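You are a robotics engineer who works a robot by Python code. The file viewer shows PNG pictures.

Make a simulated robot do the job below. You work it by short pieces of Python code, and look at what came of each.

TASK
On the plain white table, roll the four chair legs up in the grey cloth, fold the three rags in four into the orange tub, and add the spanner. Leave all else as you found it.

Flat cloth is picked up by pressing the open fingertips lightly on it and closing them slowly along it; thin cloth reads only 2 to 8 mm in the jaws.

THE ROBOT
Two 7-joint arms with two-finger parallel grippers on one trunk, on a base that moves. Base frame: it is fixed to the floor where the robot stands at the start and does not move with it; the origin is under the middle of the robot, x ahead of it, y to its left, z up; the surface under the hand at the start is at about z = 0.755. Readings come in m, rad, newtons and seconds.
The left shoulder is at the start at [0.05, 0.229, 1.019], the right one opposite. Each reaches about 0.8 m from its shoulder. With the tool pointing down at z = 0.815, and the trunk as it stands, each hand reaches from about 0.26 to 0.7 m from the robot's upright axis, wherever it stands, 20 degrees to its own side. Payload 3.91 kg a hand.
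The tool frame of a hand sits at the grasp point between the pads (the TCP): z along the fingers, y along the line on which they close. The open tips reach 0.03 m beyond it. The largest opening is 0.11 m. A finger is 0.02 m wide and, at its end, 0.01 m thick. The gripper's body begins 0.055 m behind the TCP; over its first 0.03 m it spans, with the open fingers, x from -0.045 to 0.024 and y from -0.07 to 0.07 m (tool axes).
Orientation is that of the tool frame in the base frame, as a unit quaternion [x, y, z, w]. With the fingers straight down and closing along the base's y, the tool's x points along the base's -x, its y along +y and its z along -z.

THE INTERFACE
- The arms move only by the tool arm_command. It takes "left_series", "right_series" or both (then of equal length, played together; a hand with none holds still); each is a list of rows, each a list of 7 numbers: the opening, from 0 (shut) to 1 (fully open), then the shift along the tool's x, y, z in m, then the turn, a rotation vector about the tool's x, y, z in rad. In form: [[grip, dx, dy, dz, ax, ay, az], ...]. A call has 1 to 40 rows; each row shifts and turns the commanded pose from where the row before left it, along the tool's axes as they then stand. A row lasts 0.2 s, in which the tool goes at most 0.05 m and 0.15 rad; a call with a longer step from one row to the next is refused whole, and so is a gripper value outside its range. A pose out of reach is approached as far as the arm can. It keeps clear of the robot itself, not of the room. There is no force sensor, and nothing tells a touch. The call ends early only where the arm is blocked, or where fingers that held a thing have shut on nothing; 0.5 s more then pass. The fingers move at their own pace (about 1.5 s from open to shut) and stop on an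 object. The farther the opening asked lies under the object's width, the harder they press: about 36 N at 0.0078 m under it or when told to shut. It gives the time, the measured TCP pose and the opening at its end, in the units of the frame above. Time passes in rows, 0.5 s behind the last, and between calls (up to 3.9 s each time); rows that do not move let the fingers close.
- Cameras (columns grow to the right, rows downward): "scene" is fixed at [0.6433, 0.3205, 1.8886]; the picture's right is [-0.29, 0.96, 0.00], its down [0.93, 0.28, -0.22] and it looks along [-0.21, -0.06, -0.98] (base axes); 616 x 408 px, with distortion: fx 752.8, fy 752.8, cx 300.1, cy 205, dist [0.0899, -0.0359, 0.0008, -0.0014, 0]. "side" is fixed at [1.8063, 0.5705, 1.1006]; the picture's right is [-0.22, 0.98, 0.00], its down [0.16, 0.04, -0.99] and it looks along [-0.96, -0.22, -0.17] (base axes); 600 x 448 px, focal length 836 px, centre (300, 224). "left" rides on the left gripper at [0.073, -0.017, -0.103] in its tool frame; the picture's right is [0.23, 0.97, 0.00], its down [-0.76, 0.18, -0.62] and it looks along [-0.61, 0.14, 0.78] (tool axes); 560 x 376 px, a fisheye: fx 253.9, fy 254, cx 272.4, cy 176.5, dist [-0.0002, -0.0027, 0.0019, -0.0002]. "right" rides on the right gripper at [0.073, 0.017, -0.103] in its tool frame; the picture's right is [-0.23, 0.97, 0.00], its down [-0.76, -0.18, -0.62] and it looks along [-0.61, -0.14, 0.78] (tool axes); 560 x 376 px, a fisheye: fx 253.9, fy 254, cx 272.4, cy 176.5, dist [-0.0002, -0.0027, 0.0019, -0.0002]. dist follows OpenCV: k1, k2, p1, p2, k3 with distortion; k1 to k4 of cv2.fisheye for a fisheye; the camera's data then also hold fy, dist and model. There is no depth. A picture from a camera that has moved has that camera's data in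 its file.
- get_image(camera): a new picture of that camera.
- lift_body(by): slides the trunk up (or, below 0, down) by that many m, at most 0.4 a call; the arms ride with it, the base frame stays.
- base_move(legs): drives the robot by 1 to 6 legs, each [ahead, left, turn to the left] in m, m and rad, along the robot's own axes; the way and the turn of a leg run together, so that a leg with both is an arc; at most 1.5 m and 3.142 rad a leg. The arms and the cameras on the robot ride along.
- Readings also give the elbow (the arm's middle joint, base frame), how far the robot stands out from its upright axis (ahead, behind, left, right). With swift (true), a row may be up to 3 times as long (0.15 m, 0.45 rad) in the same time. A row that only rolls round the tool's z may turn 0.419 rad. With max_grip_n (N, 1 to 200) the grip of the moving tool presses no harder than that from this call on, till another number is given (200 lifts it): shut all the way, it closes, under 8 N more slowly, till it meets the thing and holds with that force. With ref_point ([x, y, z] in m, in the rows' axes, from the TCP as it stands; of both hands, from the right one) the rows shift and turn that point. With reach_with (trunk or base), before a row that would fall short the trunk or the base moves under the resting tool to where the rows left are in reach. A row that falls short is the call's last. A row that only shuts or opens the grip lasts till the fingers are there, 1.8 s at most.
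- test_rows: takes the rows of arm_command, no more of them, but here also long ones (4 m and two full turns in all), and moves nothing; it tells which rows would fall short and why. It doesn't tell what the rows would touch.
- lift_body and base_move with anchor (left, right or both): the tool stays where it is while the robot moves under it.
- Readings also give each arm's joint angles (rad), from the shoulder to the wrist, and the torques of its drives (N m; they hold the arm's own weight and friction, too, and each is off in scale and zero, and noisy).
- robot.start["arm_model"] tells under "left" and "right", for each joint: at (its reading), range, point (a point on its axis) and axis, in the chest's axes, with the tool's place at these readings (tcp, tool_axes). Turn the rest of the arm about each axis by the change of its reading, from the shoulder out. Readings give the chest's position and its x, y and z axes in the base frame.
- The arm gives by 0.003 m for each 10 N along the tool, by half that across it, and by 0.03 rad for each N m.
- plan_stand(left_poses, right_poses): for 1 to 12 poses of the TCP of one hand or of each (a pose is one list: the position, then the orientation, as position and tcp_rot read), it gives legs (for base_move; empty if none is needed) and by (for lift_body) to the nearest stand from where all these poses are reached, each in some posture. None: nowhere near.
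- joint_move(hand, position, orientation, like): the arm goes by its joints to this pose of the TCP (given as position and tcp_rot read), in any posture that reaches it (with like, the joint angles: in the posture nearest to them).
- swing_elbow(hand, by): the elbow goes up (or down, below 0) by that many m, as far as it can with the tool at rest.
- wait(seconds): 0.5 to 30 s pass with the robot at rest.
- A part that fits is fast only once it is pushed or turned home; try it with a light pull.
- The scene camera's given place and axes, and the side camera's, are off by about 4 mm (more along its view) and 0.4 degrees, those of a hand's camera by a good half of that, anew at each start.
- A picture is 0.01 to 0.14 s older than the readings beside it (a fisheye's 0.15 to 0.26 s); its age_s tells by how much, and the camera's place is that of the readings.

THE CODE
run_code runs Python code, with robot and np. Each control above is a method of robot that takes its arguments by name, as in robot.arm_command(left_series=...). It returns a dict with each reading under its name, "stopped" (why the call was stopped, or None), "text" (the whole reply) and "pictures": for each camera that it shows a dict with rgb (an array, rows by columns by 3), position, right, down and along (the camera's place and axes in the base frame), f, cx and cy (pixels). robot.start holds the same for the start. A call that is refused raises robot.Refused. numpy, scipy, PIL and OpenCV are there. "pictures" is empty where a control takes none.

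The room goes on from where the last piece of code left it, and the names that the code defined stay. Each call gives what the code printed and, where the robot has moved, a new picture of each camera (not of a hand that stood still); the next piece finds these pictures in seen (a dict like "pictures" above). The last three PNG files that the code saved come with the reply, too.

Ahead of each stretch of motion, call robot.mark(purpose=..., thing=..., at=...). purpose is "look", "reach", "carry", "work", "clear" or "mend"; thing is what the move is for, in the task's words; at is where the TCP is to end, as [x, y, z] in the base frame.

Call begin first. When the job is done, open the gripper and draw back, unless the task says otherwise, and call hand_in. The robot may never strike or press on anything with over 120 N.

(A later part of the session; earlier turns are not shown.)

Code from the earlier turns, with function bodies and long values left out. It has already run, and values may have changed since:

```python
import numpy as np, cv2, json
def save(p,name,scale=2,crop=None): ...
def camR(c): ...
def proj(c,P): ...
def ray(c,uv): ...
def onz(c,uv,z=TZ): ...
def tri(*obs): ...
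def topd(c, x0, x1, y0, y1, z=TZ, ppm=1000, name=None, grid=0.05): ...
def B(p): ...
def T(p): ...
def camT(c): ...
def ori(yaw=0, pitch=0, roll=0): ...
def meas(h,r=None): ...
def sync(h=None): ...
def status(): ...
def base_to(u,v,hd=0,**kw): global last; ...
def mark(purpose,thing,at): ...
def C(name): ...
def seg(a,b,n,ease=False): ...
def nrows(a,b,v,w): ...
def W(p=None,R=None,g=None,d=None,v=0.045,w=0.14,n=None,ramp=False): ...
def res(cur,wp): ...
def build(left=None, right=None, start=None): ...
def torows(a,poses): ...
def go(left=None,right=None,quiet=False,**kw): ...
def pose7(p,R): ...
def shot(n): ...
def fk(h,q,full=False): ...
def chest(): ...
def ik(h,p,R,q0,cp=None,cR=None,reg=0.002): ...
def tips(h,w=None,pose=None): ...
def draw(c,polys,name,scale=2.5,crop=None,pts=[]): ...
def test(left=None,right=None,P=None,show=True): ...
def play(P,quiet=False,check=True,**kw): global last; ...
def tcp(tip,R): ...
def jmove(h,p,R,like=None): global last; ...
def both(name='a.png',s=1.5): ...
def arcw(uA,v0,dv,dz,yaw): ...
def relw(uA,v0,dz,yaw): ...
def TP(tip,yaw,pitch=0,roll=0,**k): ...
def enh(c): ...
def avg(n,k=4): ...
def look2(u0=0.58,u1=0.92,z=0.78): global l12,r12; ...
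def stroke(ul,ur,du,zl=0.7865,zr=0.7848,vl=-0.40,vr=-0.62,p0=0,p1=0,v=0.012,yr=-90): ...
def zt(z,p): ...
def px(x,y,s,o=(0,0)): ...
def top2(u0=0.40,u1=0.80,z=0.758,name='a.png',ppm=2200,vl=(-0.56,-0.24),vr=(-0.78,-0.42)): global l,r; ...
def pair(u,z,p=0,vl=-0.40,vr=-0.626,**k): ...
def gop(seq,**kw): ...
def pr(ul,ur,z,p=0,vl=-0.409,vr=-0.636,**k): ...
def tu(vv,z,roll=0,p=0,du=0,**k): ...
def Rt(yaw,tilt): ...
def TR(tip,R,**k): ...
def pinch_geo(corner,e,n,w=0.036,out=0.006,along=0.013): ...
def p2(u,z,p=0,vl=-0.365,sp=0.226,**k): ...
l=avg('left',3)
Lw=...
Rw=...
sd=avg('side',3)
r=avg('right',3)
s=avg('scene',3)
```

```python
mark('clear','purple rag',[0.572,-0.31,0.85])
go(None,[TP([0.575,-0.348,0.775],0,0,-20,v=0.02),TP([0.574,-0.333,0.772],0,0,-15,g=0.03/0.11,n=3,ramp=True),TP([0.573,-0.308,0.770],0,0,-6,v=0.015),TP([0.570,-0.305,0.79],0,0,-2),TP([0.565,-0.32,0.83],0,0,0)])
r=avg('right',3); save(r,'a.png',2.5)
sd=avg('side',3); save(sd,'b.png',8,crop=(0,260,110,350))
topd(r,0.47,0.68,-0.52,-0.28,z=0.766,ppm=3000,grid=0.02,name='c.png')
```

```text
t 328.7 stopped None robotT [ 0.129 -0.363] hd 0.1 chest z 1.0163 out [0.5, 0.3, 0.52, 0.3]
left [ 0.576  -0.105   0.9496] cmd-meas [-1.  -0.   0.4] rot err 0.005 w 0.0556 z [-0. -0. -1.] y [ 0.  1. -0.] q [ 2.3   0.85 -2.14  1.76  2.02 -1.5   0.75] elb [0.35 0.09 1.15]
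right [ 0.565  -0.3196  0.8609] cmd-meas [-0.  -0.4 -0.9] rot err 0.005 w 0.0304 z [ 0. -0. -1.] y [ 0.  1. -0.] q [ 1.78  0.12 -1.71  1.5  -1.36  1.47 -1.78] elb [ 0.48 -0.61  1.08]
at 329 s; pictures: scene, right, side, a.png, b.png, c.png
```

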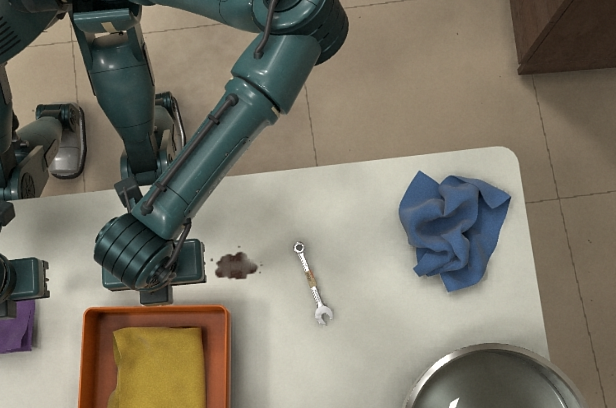

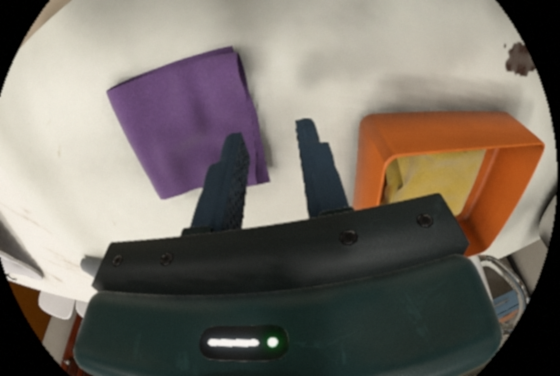

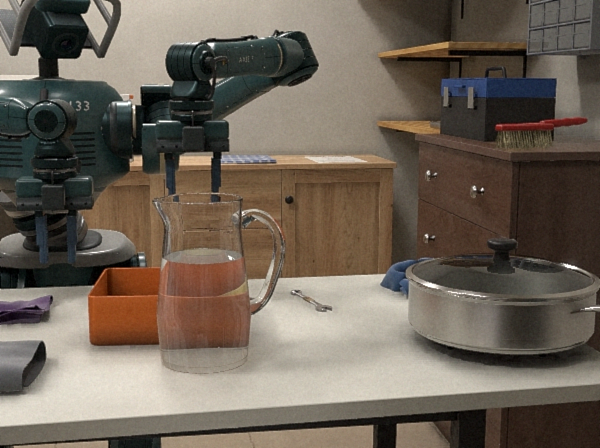

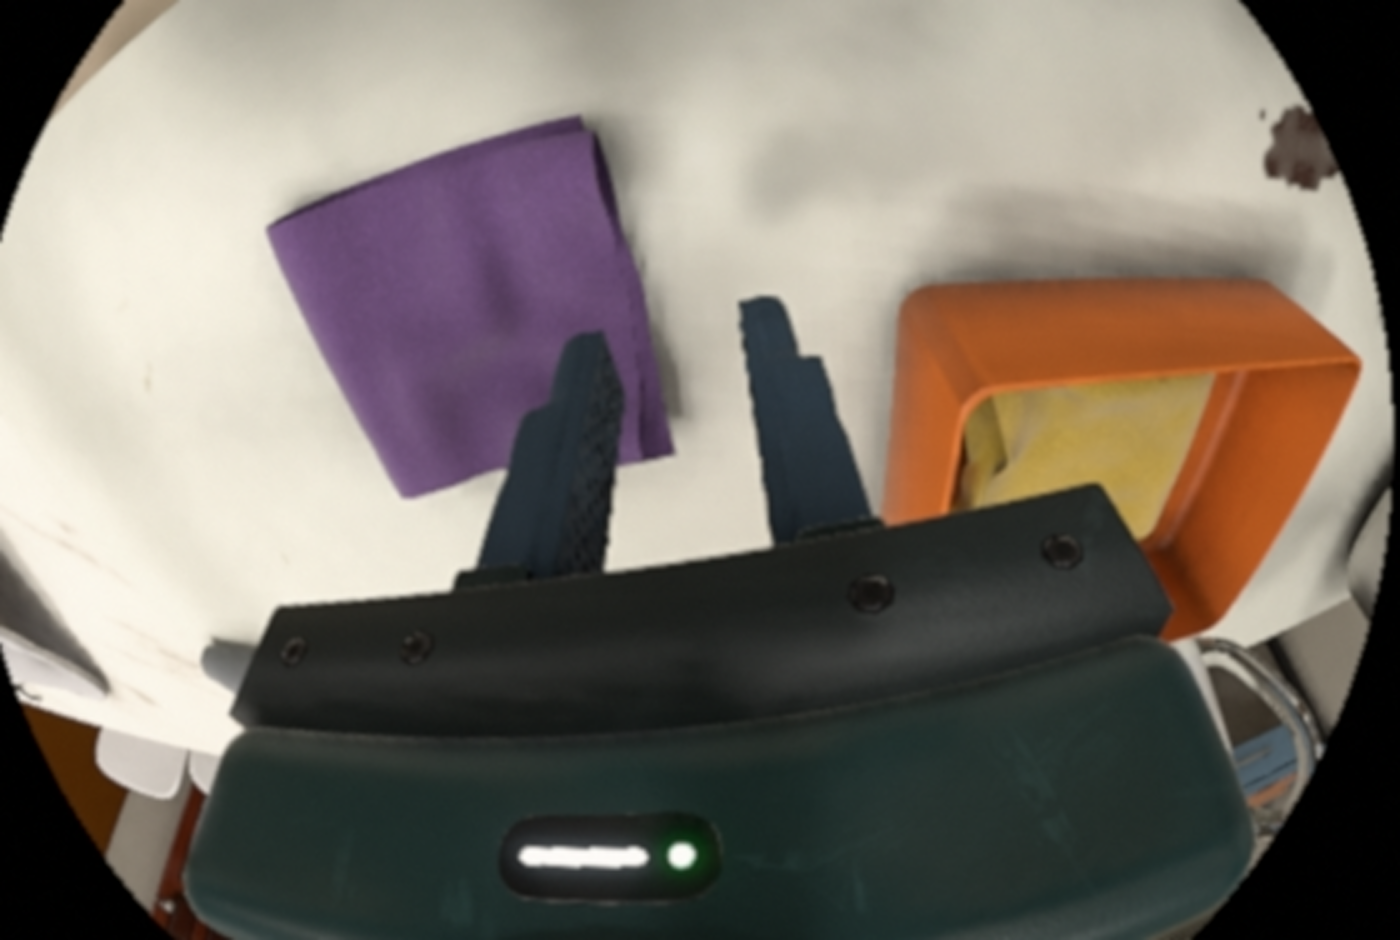

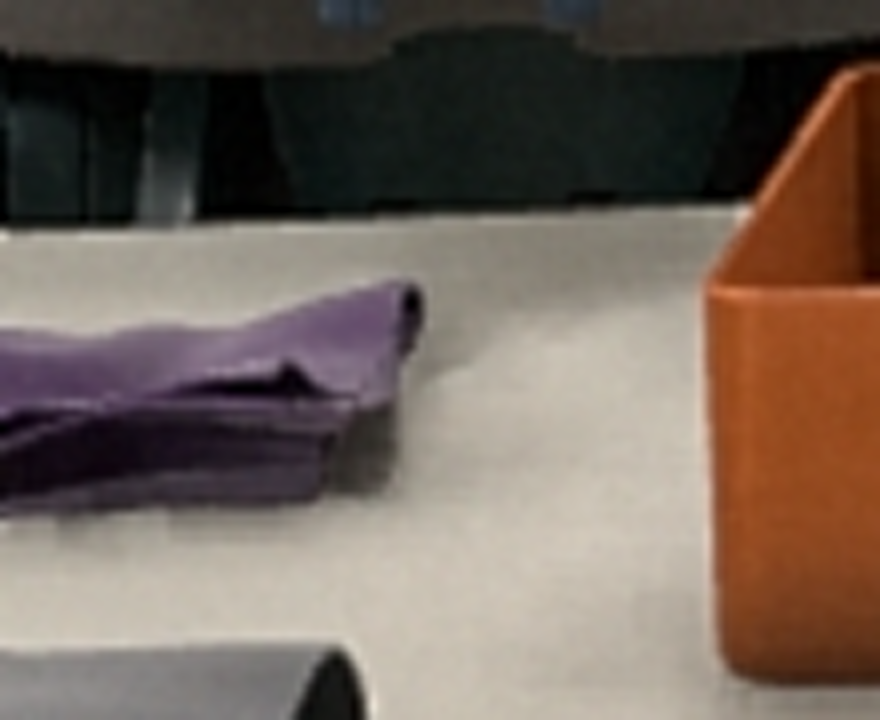

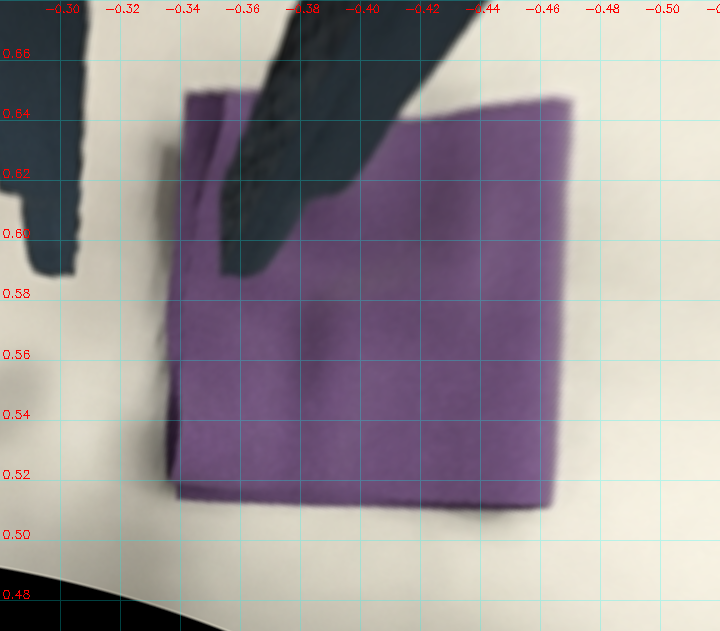

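```python
mark('reach','purple rag',[0.575,-0.365,0.789])
go(right=[TP([0.574,-0.350,0.785],0,0,-8,g=0.043/0.11,v=0.025),TP([0.575,-0.352,0.768],0,0,-9,v=0.012),TP([0.575,-0.352,0.7576],0,0,-9,v=0.005)])
r=shot('right'); save(r,'a.png',4,(130,0,430,230))
go(right=[TP([0.575,-0.362,0.758],0,0,-11,g=0.2,n=3,ramp=True),TP([0.575,-0.371,0.759],0,0,-15,g=0,n=4,ramp=True),W(n=2)])
r=shot('right'); save(r,'b.png',4,(130,0,430,230))
mark('carry','purple rag',[0.575,-0.40,0.87])
go(right=[TP([0.575,-0.374,0.785],0,0,-12,v=0.015),TP([0.575,-0.395,0.835],0,0,-5,v=0.025)])
r=shot('right'); save(r,'c.png',3)
```

```text
t 330.5 stopped None robotT [ 0.129 -0.363] hd 0.1 chest z 1.0164 out [0.5, 0.3, 0.52, 0.3]
left [ 0.5753 -0.1052  0.9503] cmd-meas [-0.3  0.2 -0.3] rot err 0.005 w 0.0556 z [-0. -0. -1.] y [ 0.  1. -0.] q [ 2.3   0.85 -2.14  1.76  2.02 -1.5   0.75] elb [0.35 0.09 1.15]
right [ 0.5757 -0.3478  0.7894] cmd-meas [-0.7  0.5 -2.2] rot err 0.002 w 0.0432 z [ 0.   -0.15 -0.99] y [ 0.    0.99 -0.15] q [ 1.69  0.08 -1.84  1.44 -1.46  1.48 -1.81] elb [ 0.49 -0.6   1.05]
t 332.4 stopped None robotT [ 0.129 -0.363] hd 0.1 chest z 1.0163 out [0.5, 0.3, 0.52, 0.3]
left [ 0.5756 -0.1051  0.95  ] cmd-meas [-0.6  0.1  0. ] rot err 0.005 w 0.0556 z [-0. -0. -1.] y [ 0.  1. -0.] q [ 2.3   0.85 -2.14  1.76  2.02 -1.5   0.75] elb [0.35 0.09 1.15]
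right [ 0.576  -0.3633  0.7887] cmd-meas [-1.   0.1 -0.7] rot err 0.002 w 0.009 z [-0.   -0.26 -0.97] y [ 0.    0.97 -0.26] q [ 1.7   0.05 -1.88  1.42 -1.45  1.55 -1.81] elb [ 0.49 -0.59  1.05]
t 333.9 stopped None robotT [ 0.129 -0.363] hd 0.1 chest z 1.0161 out [0.5, 0.3, 0.52, 0.36]
left [ 0.5755 -0.105   0.9498] cmd-meas [-0.5 -0.   0.2] rot err 0.005 w 0.0556 z [-0. -0. -1.] y [ 0.  1. -0.] q [ 2.3   0.85 -2.14  1.76  2.02 -1.5   0.75] elb [0.35 0.09 1.15]
right [ 0.5753 -0.3931  0.8654] cmd-meas [-0.3  0.7 -0.5] rot err 0.004 w 0.0088 z [-0.   -0.09 -1.  ] y [-0.    1.   -0.09] q [ 1.82  0.28 -1.76  1.6  -1.36  1.53 -1.86] elb [ 0.47 -0.66  1.09]
at 334 s; pictures: scene, right, side, a.png, b.png, c.png
```

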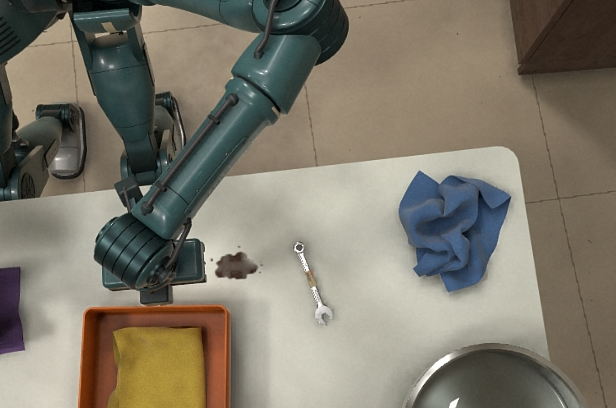

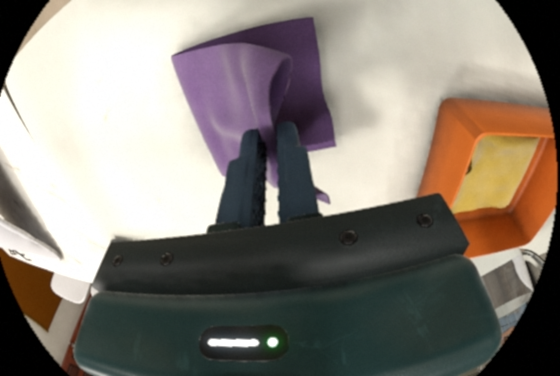

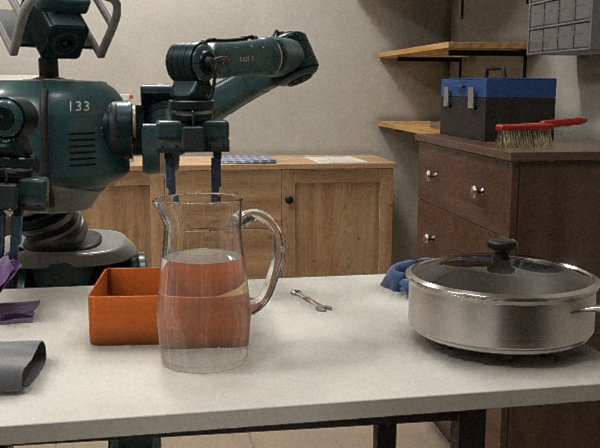

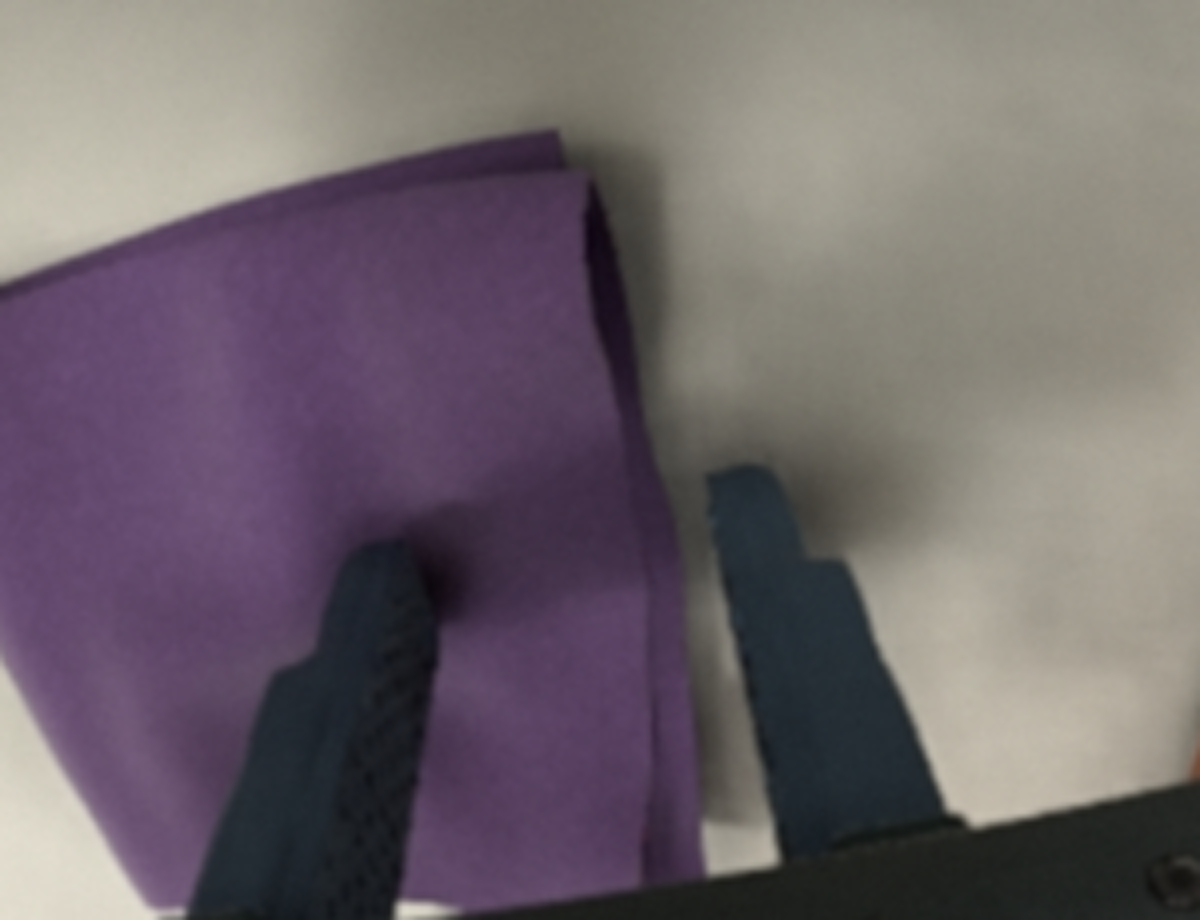

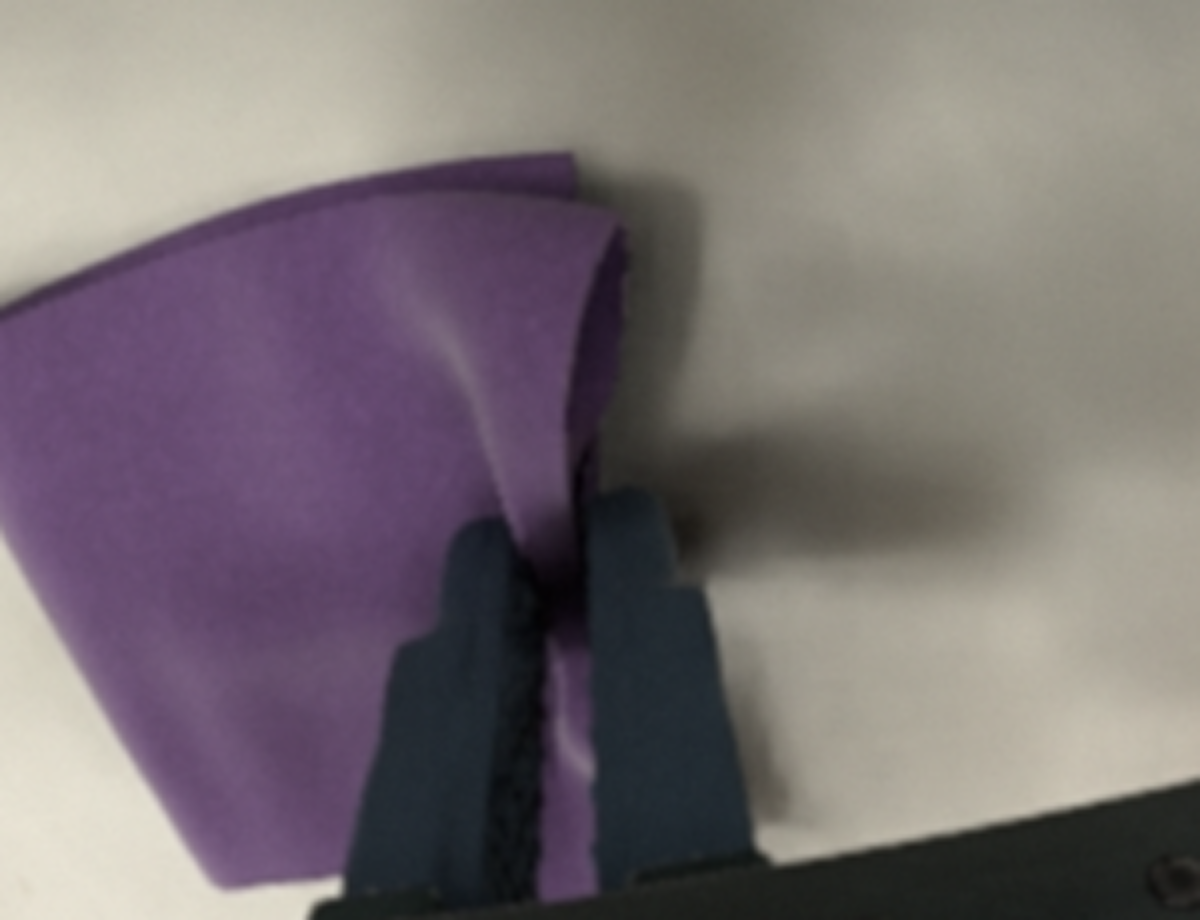

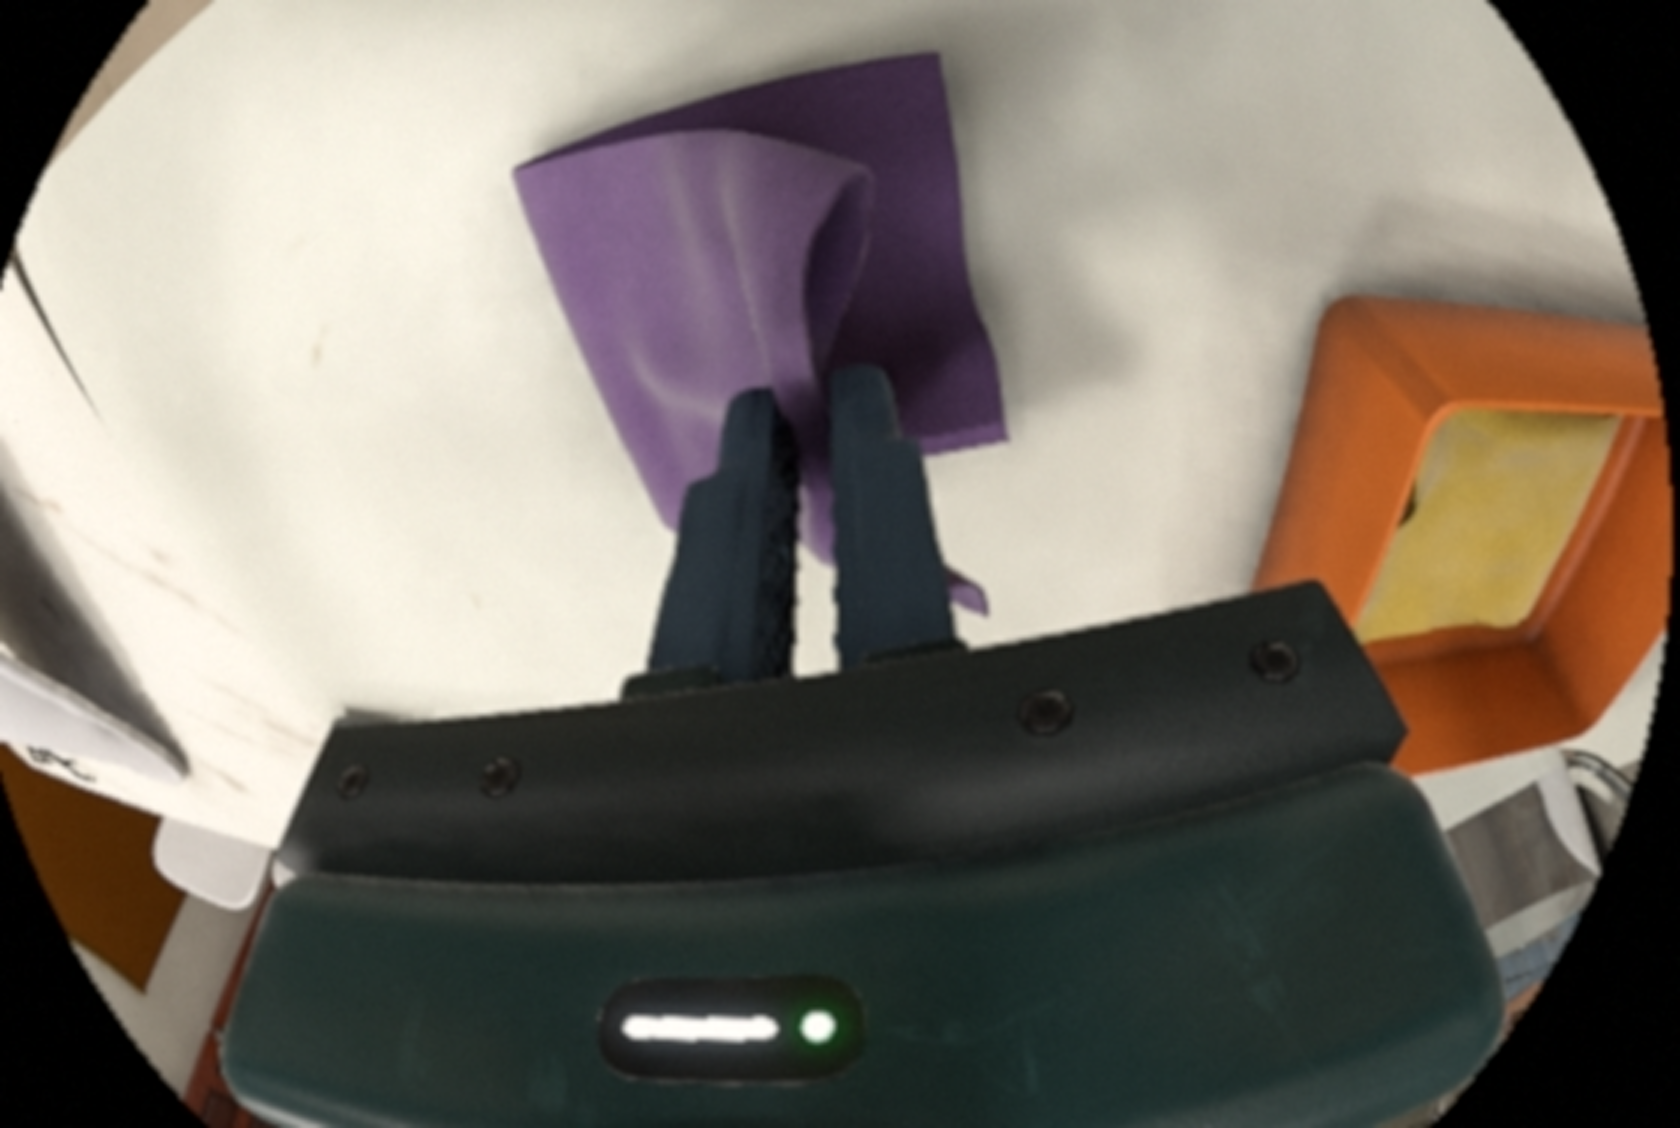

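```python
mark('mend','purple rag',[0.575,-0.355,0.803])
go(right=[TP([0.575,-0.376,0.80],0,0,-10,v=0.022),TP([0.575,-0.365,0.772],0,0,-12,v=0.015),TP([0.575,-0.348,0.770],0,0,-10,g=0.04/0.11,n=4,ramp=True),TP([0.575,-0.357,0.776],0,0,-8,g=0.058/0.11,n=2,ramp=True)])
r=avg('right',2); save(r,'a.png',4,(110,0,410,230))
topd(r,0.47,0.68,-0.52,-0.28,z=0.762,ppm=3000,grid=0.02,name='c.png')
sd=avg('side',3); save(sd,'b.png',8,crop=(0,260,110,350))
```

```text
t 336.6 stopped None robotT [ 0.129 -0.363] hd 0.1 chest z 1.0162 out [0.5, 0.3, 0.52, 0.3]
left [ 0.5756 -0.105   0.95  ] cmd-meas [-0.6  0.   0. ] rot err 0.005 w 0.0556 z [-0. -0. -1.] y [ 0.  1. -0.] q [ 2.3   0.85 -2.14  1.76  2.02 -1.5   0.75] elb [0.35 0.09 1.15]
right [ 0.5746 -0.3527  0.8061] cmd-meas [ 0.4 -0.1 -0.4] rot err 0.002 w 0.0583 z [-0.   -0.14 -0.99] y [-0.    0.99 -0.14] q [ 1.72  0.11 -1.82  1.47 -1.43  1.49 -1.81] elb [ 0.49 -0.61  1.06]
at 337 s; pictures: scene, right, side, a.png, c.png, b.png
```

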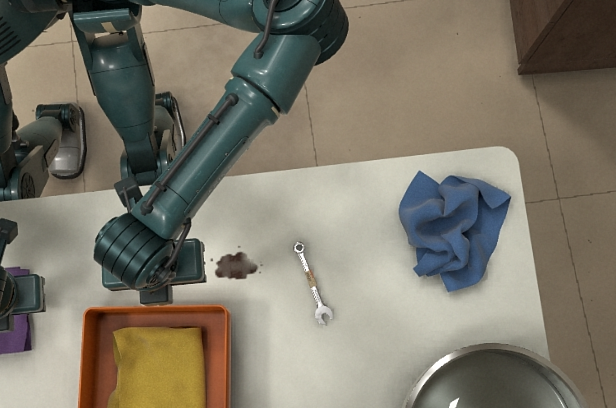

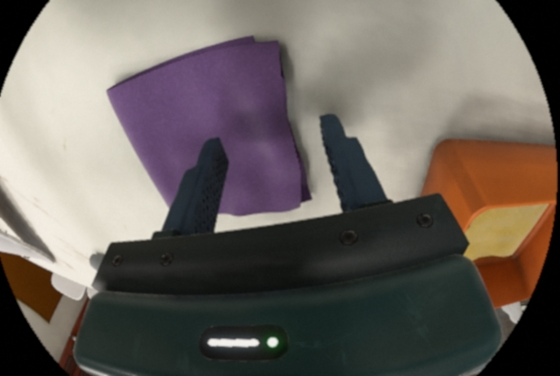

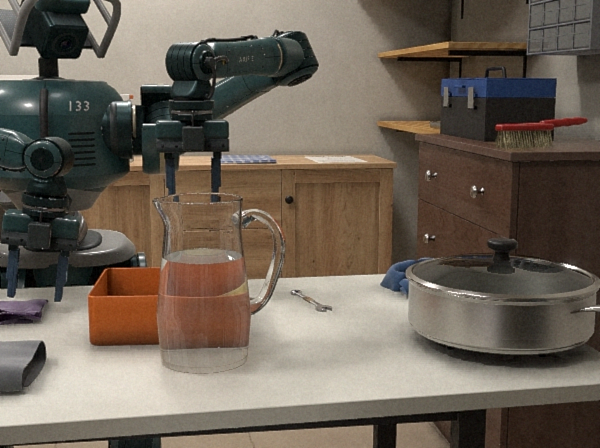

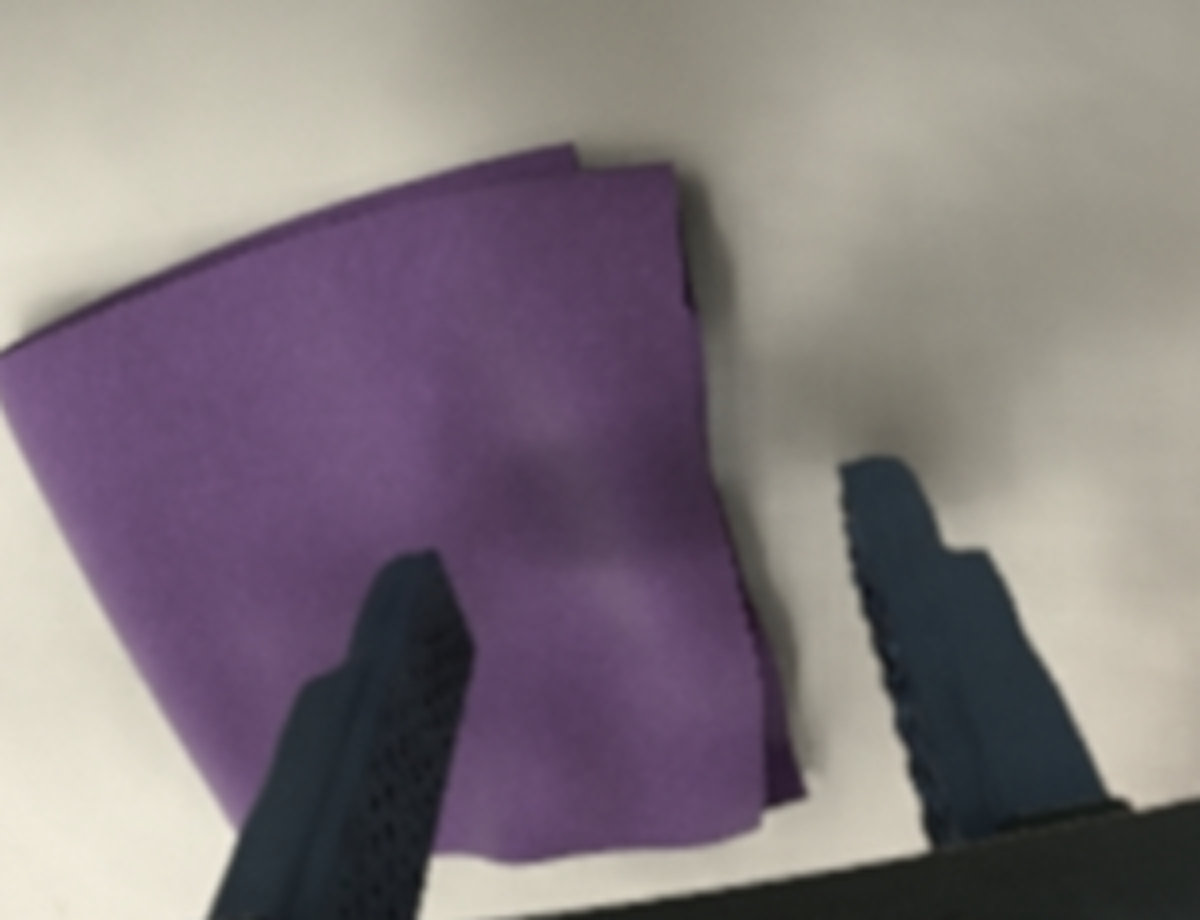

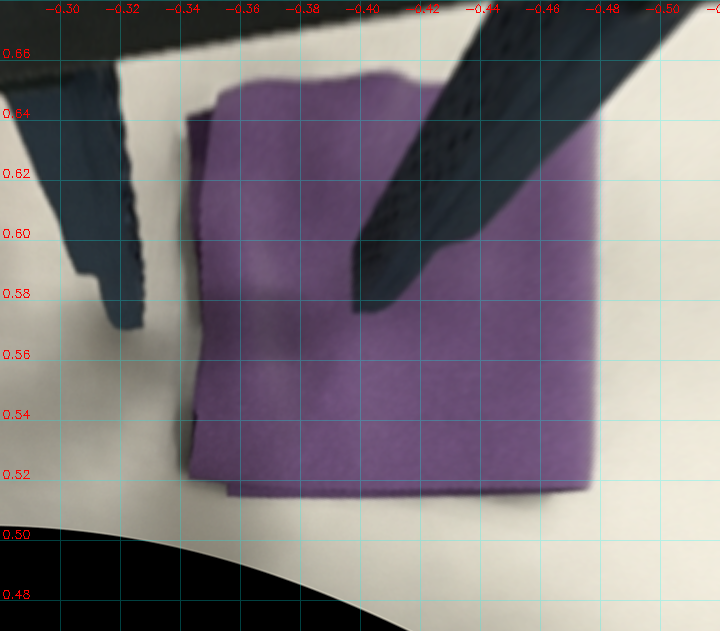

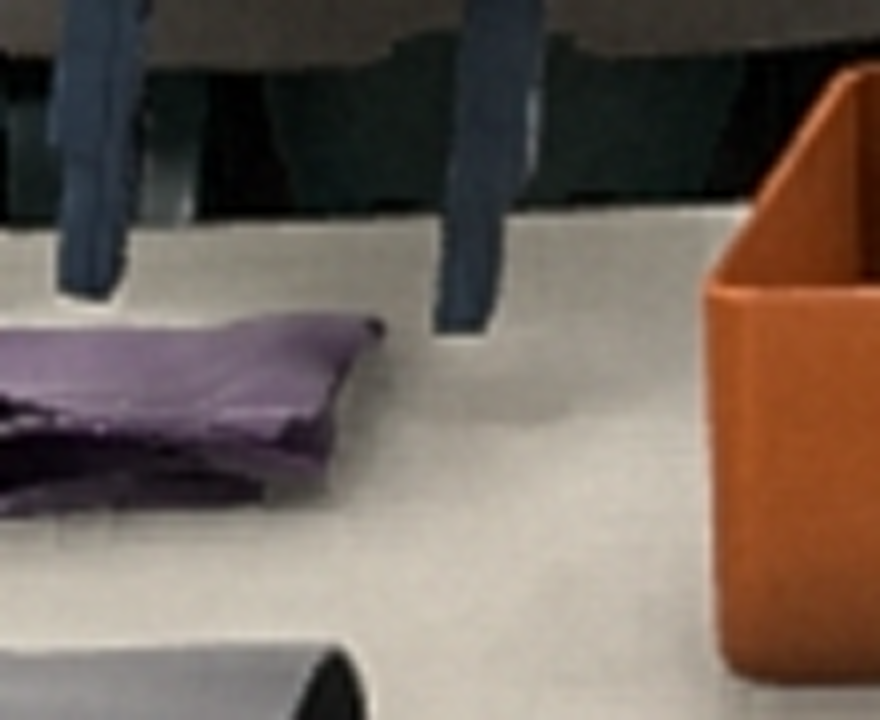

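```python
mark('reach','purple rag',[0.577,-0.365,0.788])
go(right=[TP([0.577,-0.366,0.766],0,0,-4.5,g=0.054/0.11,v=0.01),TP([0.577,-0.366,0.7555],0,0,-4.5,v=0.005)])
p,R=meas('right'); print(np.array(tips('right')).round(4))
r=avg('right',2); save(r,'a.png',4,(110,0,410,230))
sd=avg('side',3); save(sd,'b.png',8,crop=(0,260,110,350))
```

```text
t 338.0 stopped None robotT [ 0.129 -0.363] hd 0.1 chest z 1.0163 out [0.5, 0.3, 0.52, 0.33]
left [ 0.5754 -0.1053  0.9502] cmd-meas [-0.4  0.3 -0.2] rot err 0.005 w 0.0556 z [-0. -0. -1.] y [ 0.  1. -0.] q [ 2.3   0.85 -2.14  1.76  2.02 -1.5   0.75] elb [0.35 0.09 1.15]
right [ 0.5772 -0.3644  0.7878] cmd-meas [-0.2  0.7 -2.4] rot err 0.002 w 0.0542 z [-0.   -0.08 -1.  ] y [-0.    1.   -0.08] q [ 1.68  0.18 -1.83  1.52 -1.47  1.41 -1.82] elb [ 0.49 -0.63  1.04]
[[[ 0.5872 -0.3937  0.76  ]
  [ 0.5672 -0.3937  0.76  ]
  [ 0.5672 -0.4037  0.7608]
  [ 0.5872 -0.4037  0.7607]]

 [[ 0.5871 -0.3397  0.7558]
  [ 0.5671 -0.3397  0.7558]
  [ 0.5671 -0.3297  0.755 ]
  [ 0.5871 -0.3297  0.755 ]]]
at 338 s; pictures: scene, right, side, a.png, b.png
```

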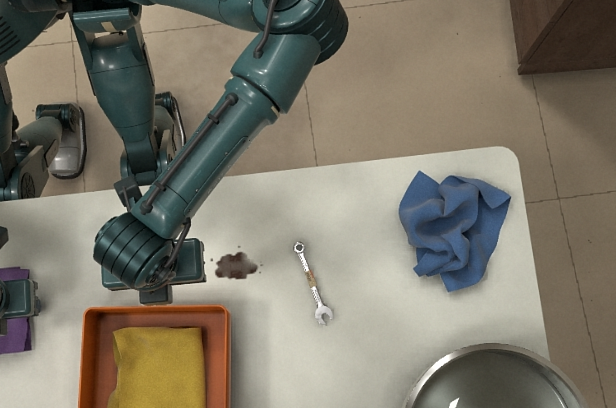

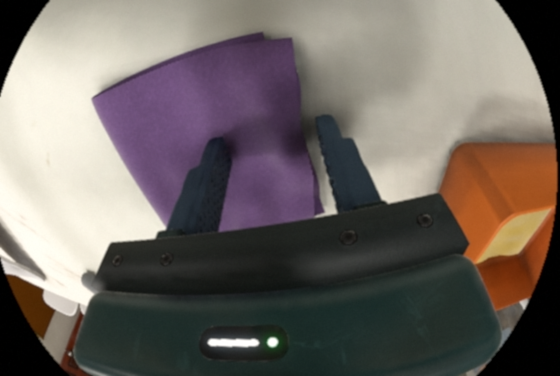

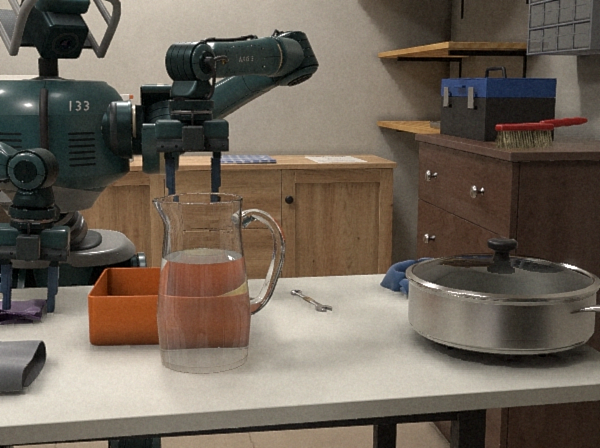

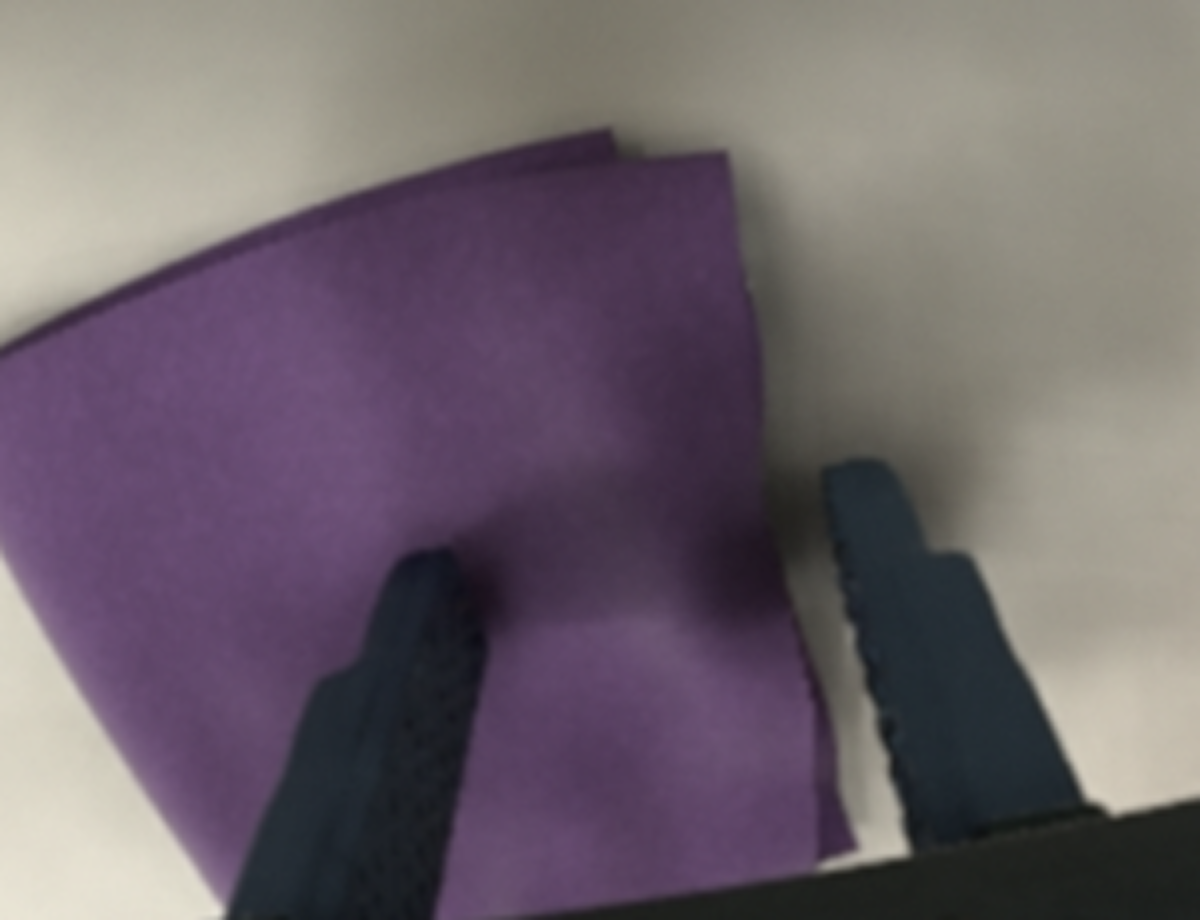

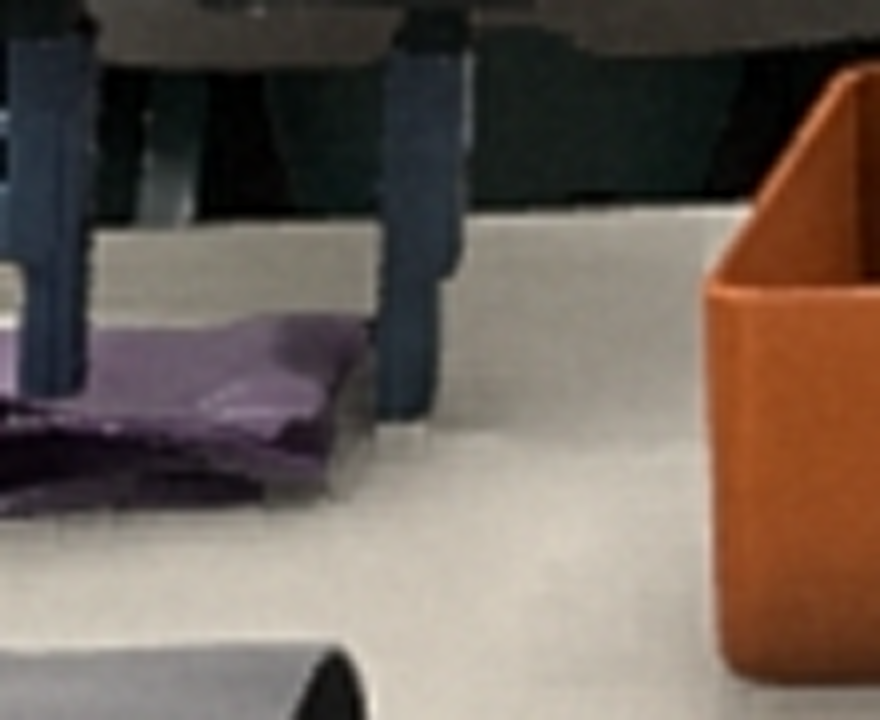

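```python
go(right=[TP([0.577,-0.366,0.7549],0,0,-2.8,v=0.005)])
print(np.array(tips('right')).round(4))
r=avg('right',2); save(r,'a.png',4,(110,0,410,230))
```

```text
t 338.5 stopped None robotT [ 0.129 -0.363] hd 0.1 chest z 1.0161 out [0.5, 0.3, 0.52, 0.33]
left [ 0.5755 -0.1052  0.95  ] cmd-meas [-0.5  0.2  0. ] rot err 0.005 w 0.0556 z [-0. -0. -1.] y [ 0.  1. -0.] q [ 2.3   0.85 -2.14  1.76  2.02 -1.5   0.75] elb [0.35 0.09 1.15]
right [ 0.5774 -0.3651  0.7866] cmd-meas [-0.4  0.6 -1.7] rot err 0.004 w 0.0544 z [ 0.   -0.05 -1.  ] y [-0.    1.   -0.05] q [ 1.67  0.2  -1.82  1.54 -1.48  1.39 -1.82] elb [ 0.48 -0.63  1.04]
[[[ 0.5875 -0.3937  0.7579]
  [ 0.5675 -0.3937  0.7579]
  [ 0.5676 -0.4037  0.7584]
  [ 0.5876 -0.4037  0.7584]]

 [[ 0.5874 -0.3393  0.7554]
  [ 0.5674 -0.3394  0.7553]
  [ 0.5674 -0.3294  0.7548]
  [ 0.5874 -0.3293  0.7549]]]
at 339 s; pictures: scene, side, a.png
```

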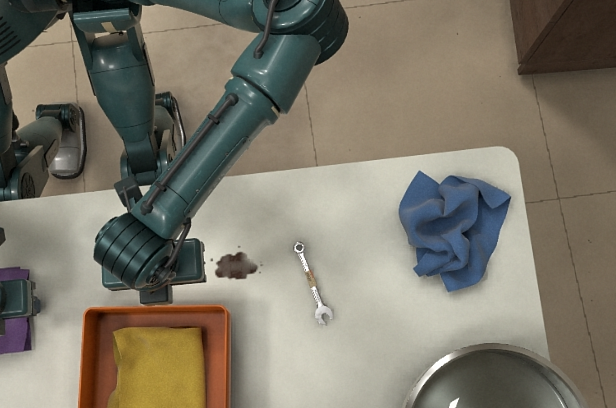

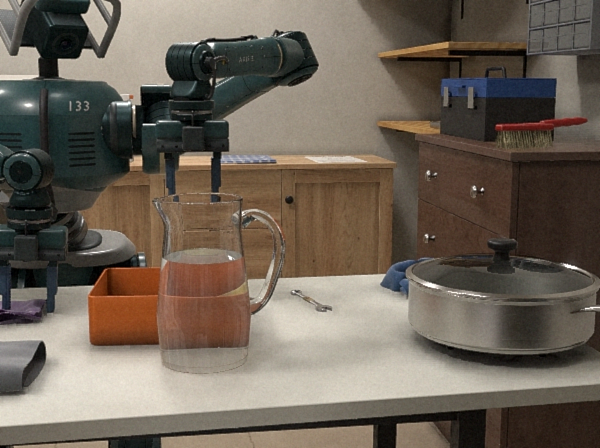

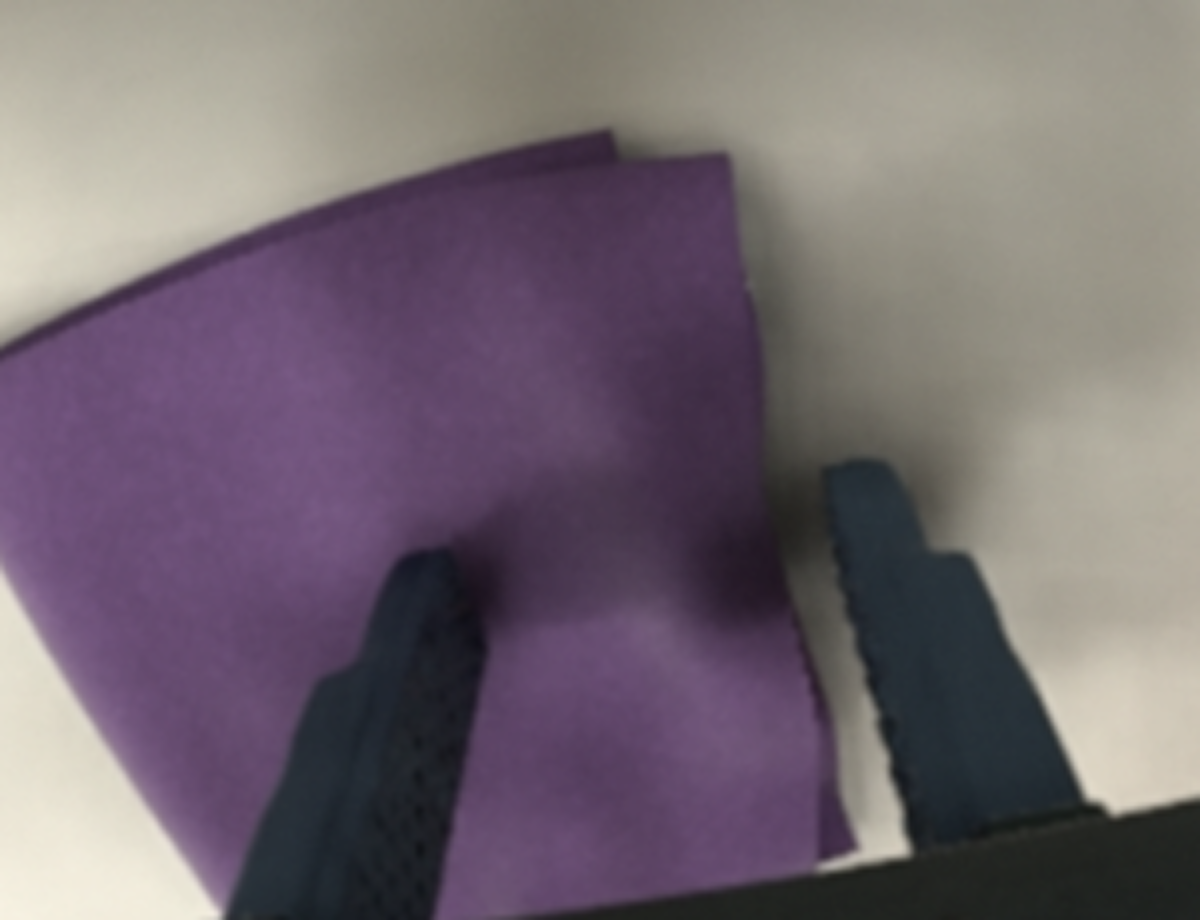

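```python
go(right=[TP([0.577,-0.378,0.7552],0,0,-4.3,g=0.03/0.11,n=4,ramp=True),TP([0.577,-0.387,0.7554],0,0,-7.5,g=0.012/0.11,n=3,ramp=True),TP([0.577,-0.392,0.7557],0,0,-11,g=0,n=2,ramp=True),W(n=2)])
r=avg('right',2); save(r,'a.png',4,(110,0,410,230))
sd=avg('side',3); save(sd,'b.png',8,crop=(0,260,110,350))
```

```text
t 340.8 stopped None robotT [ 0.129 -0.363] hd 0.1 chest z 1.0162 out [0.5, 0.3, 0.52, 0.32]
left [ 0.5754 -0.105   0.9501] cmd-meas [-0.4  0.  -0.1] rot err 0.005 w 0.0556 z [-0. -0. -1.] y [ 0.  1. -0.] q [ 2.3   0.85 -2.14  1.76  2.02 -1.5   0.75] elb [0.35 0.09 1.15]
right [ 0.577  -0.3859  0.7874] cmd-meas [ 0.  -0.4 -2.3] rot err 0.006 w 0.0068 z [-0.   -0.19 -0.98] y [-0.    0.98 -0.19] q [ 1.7   0.17 -1.87  1.52 -1.48  1.49 -1.82] elb [ 0.48 -0.63  1.05]
at 341 s; pictures: scene, right, side, a.png, b.png
```

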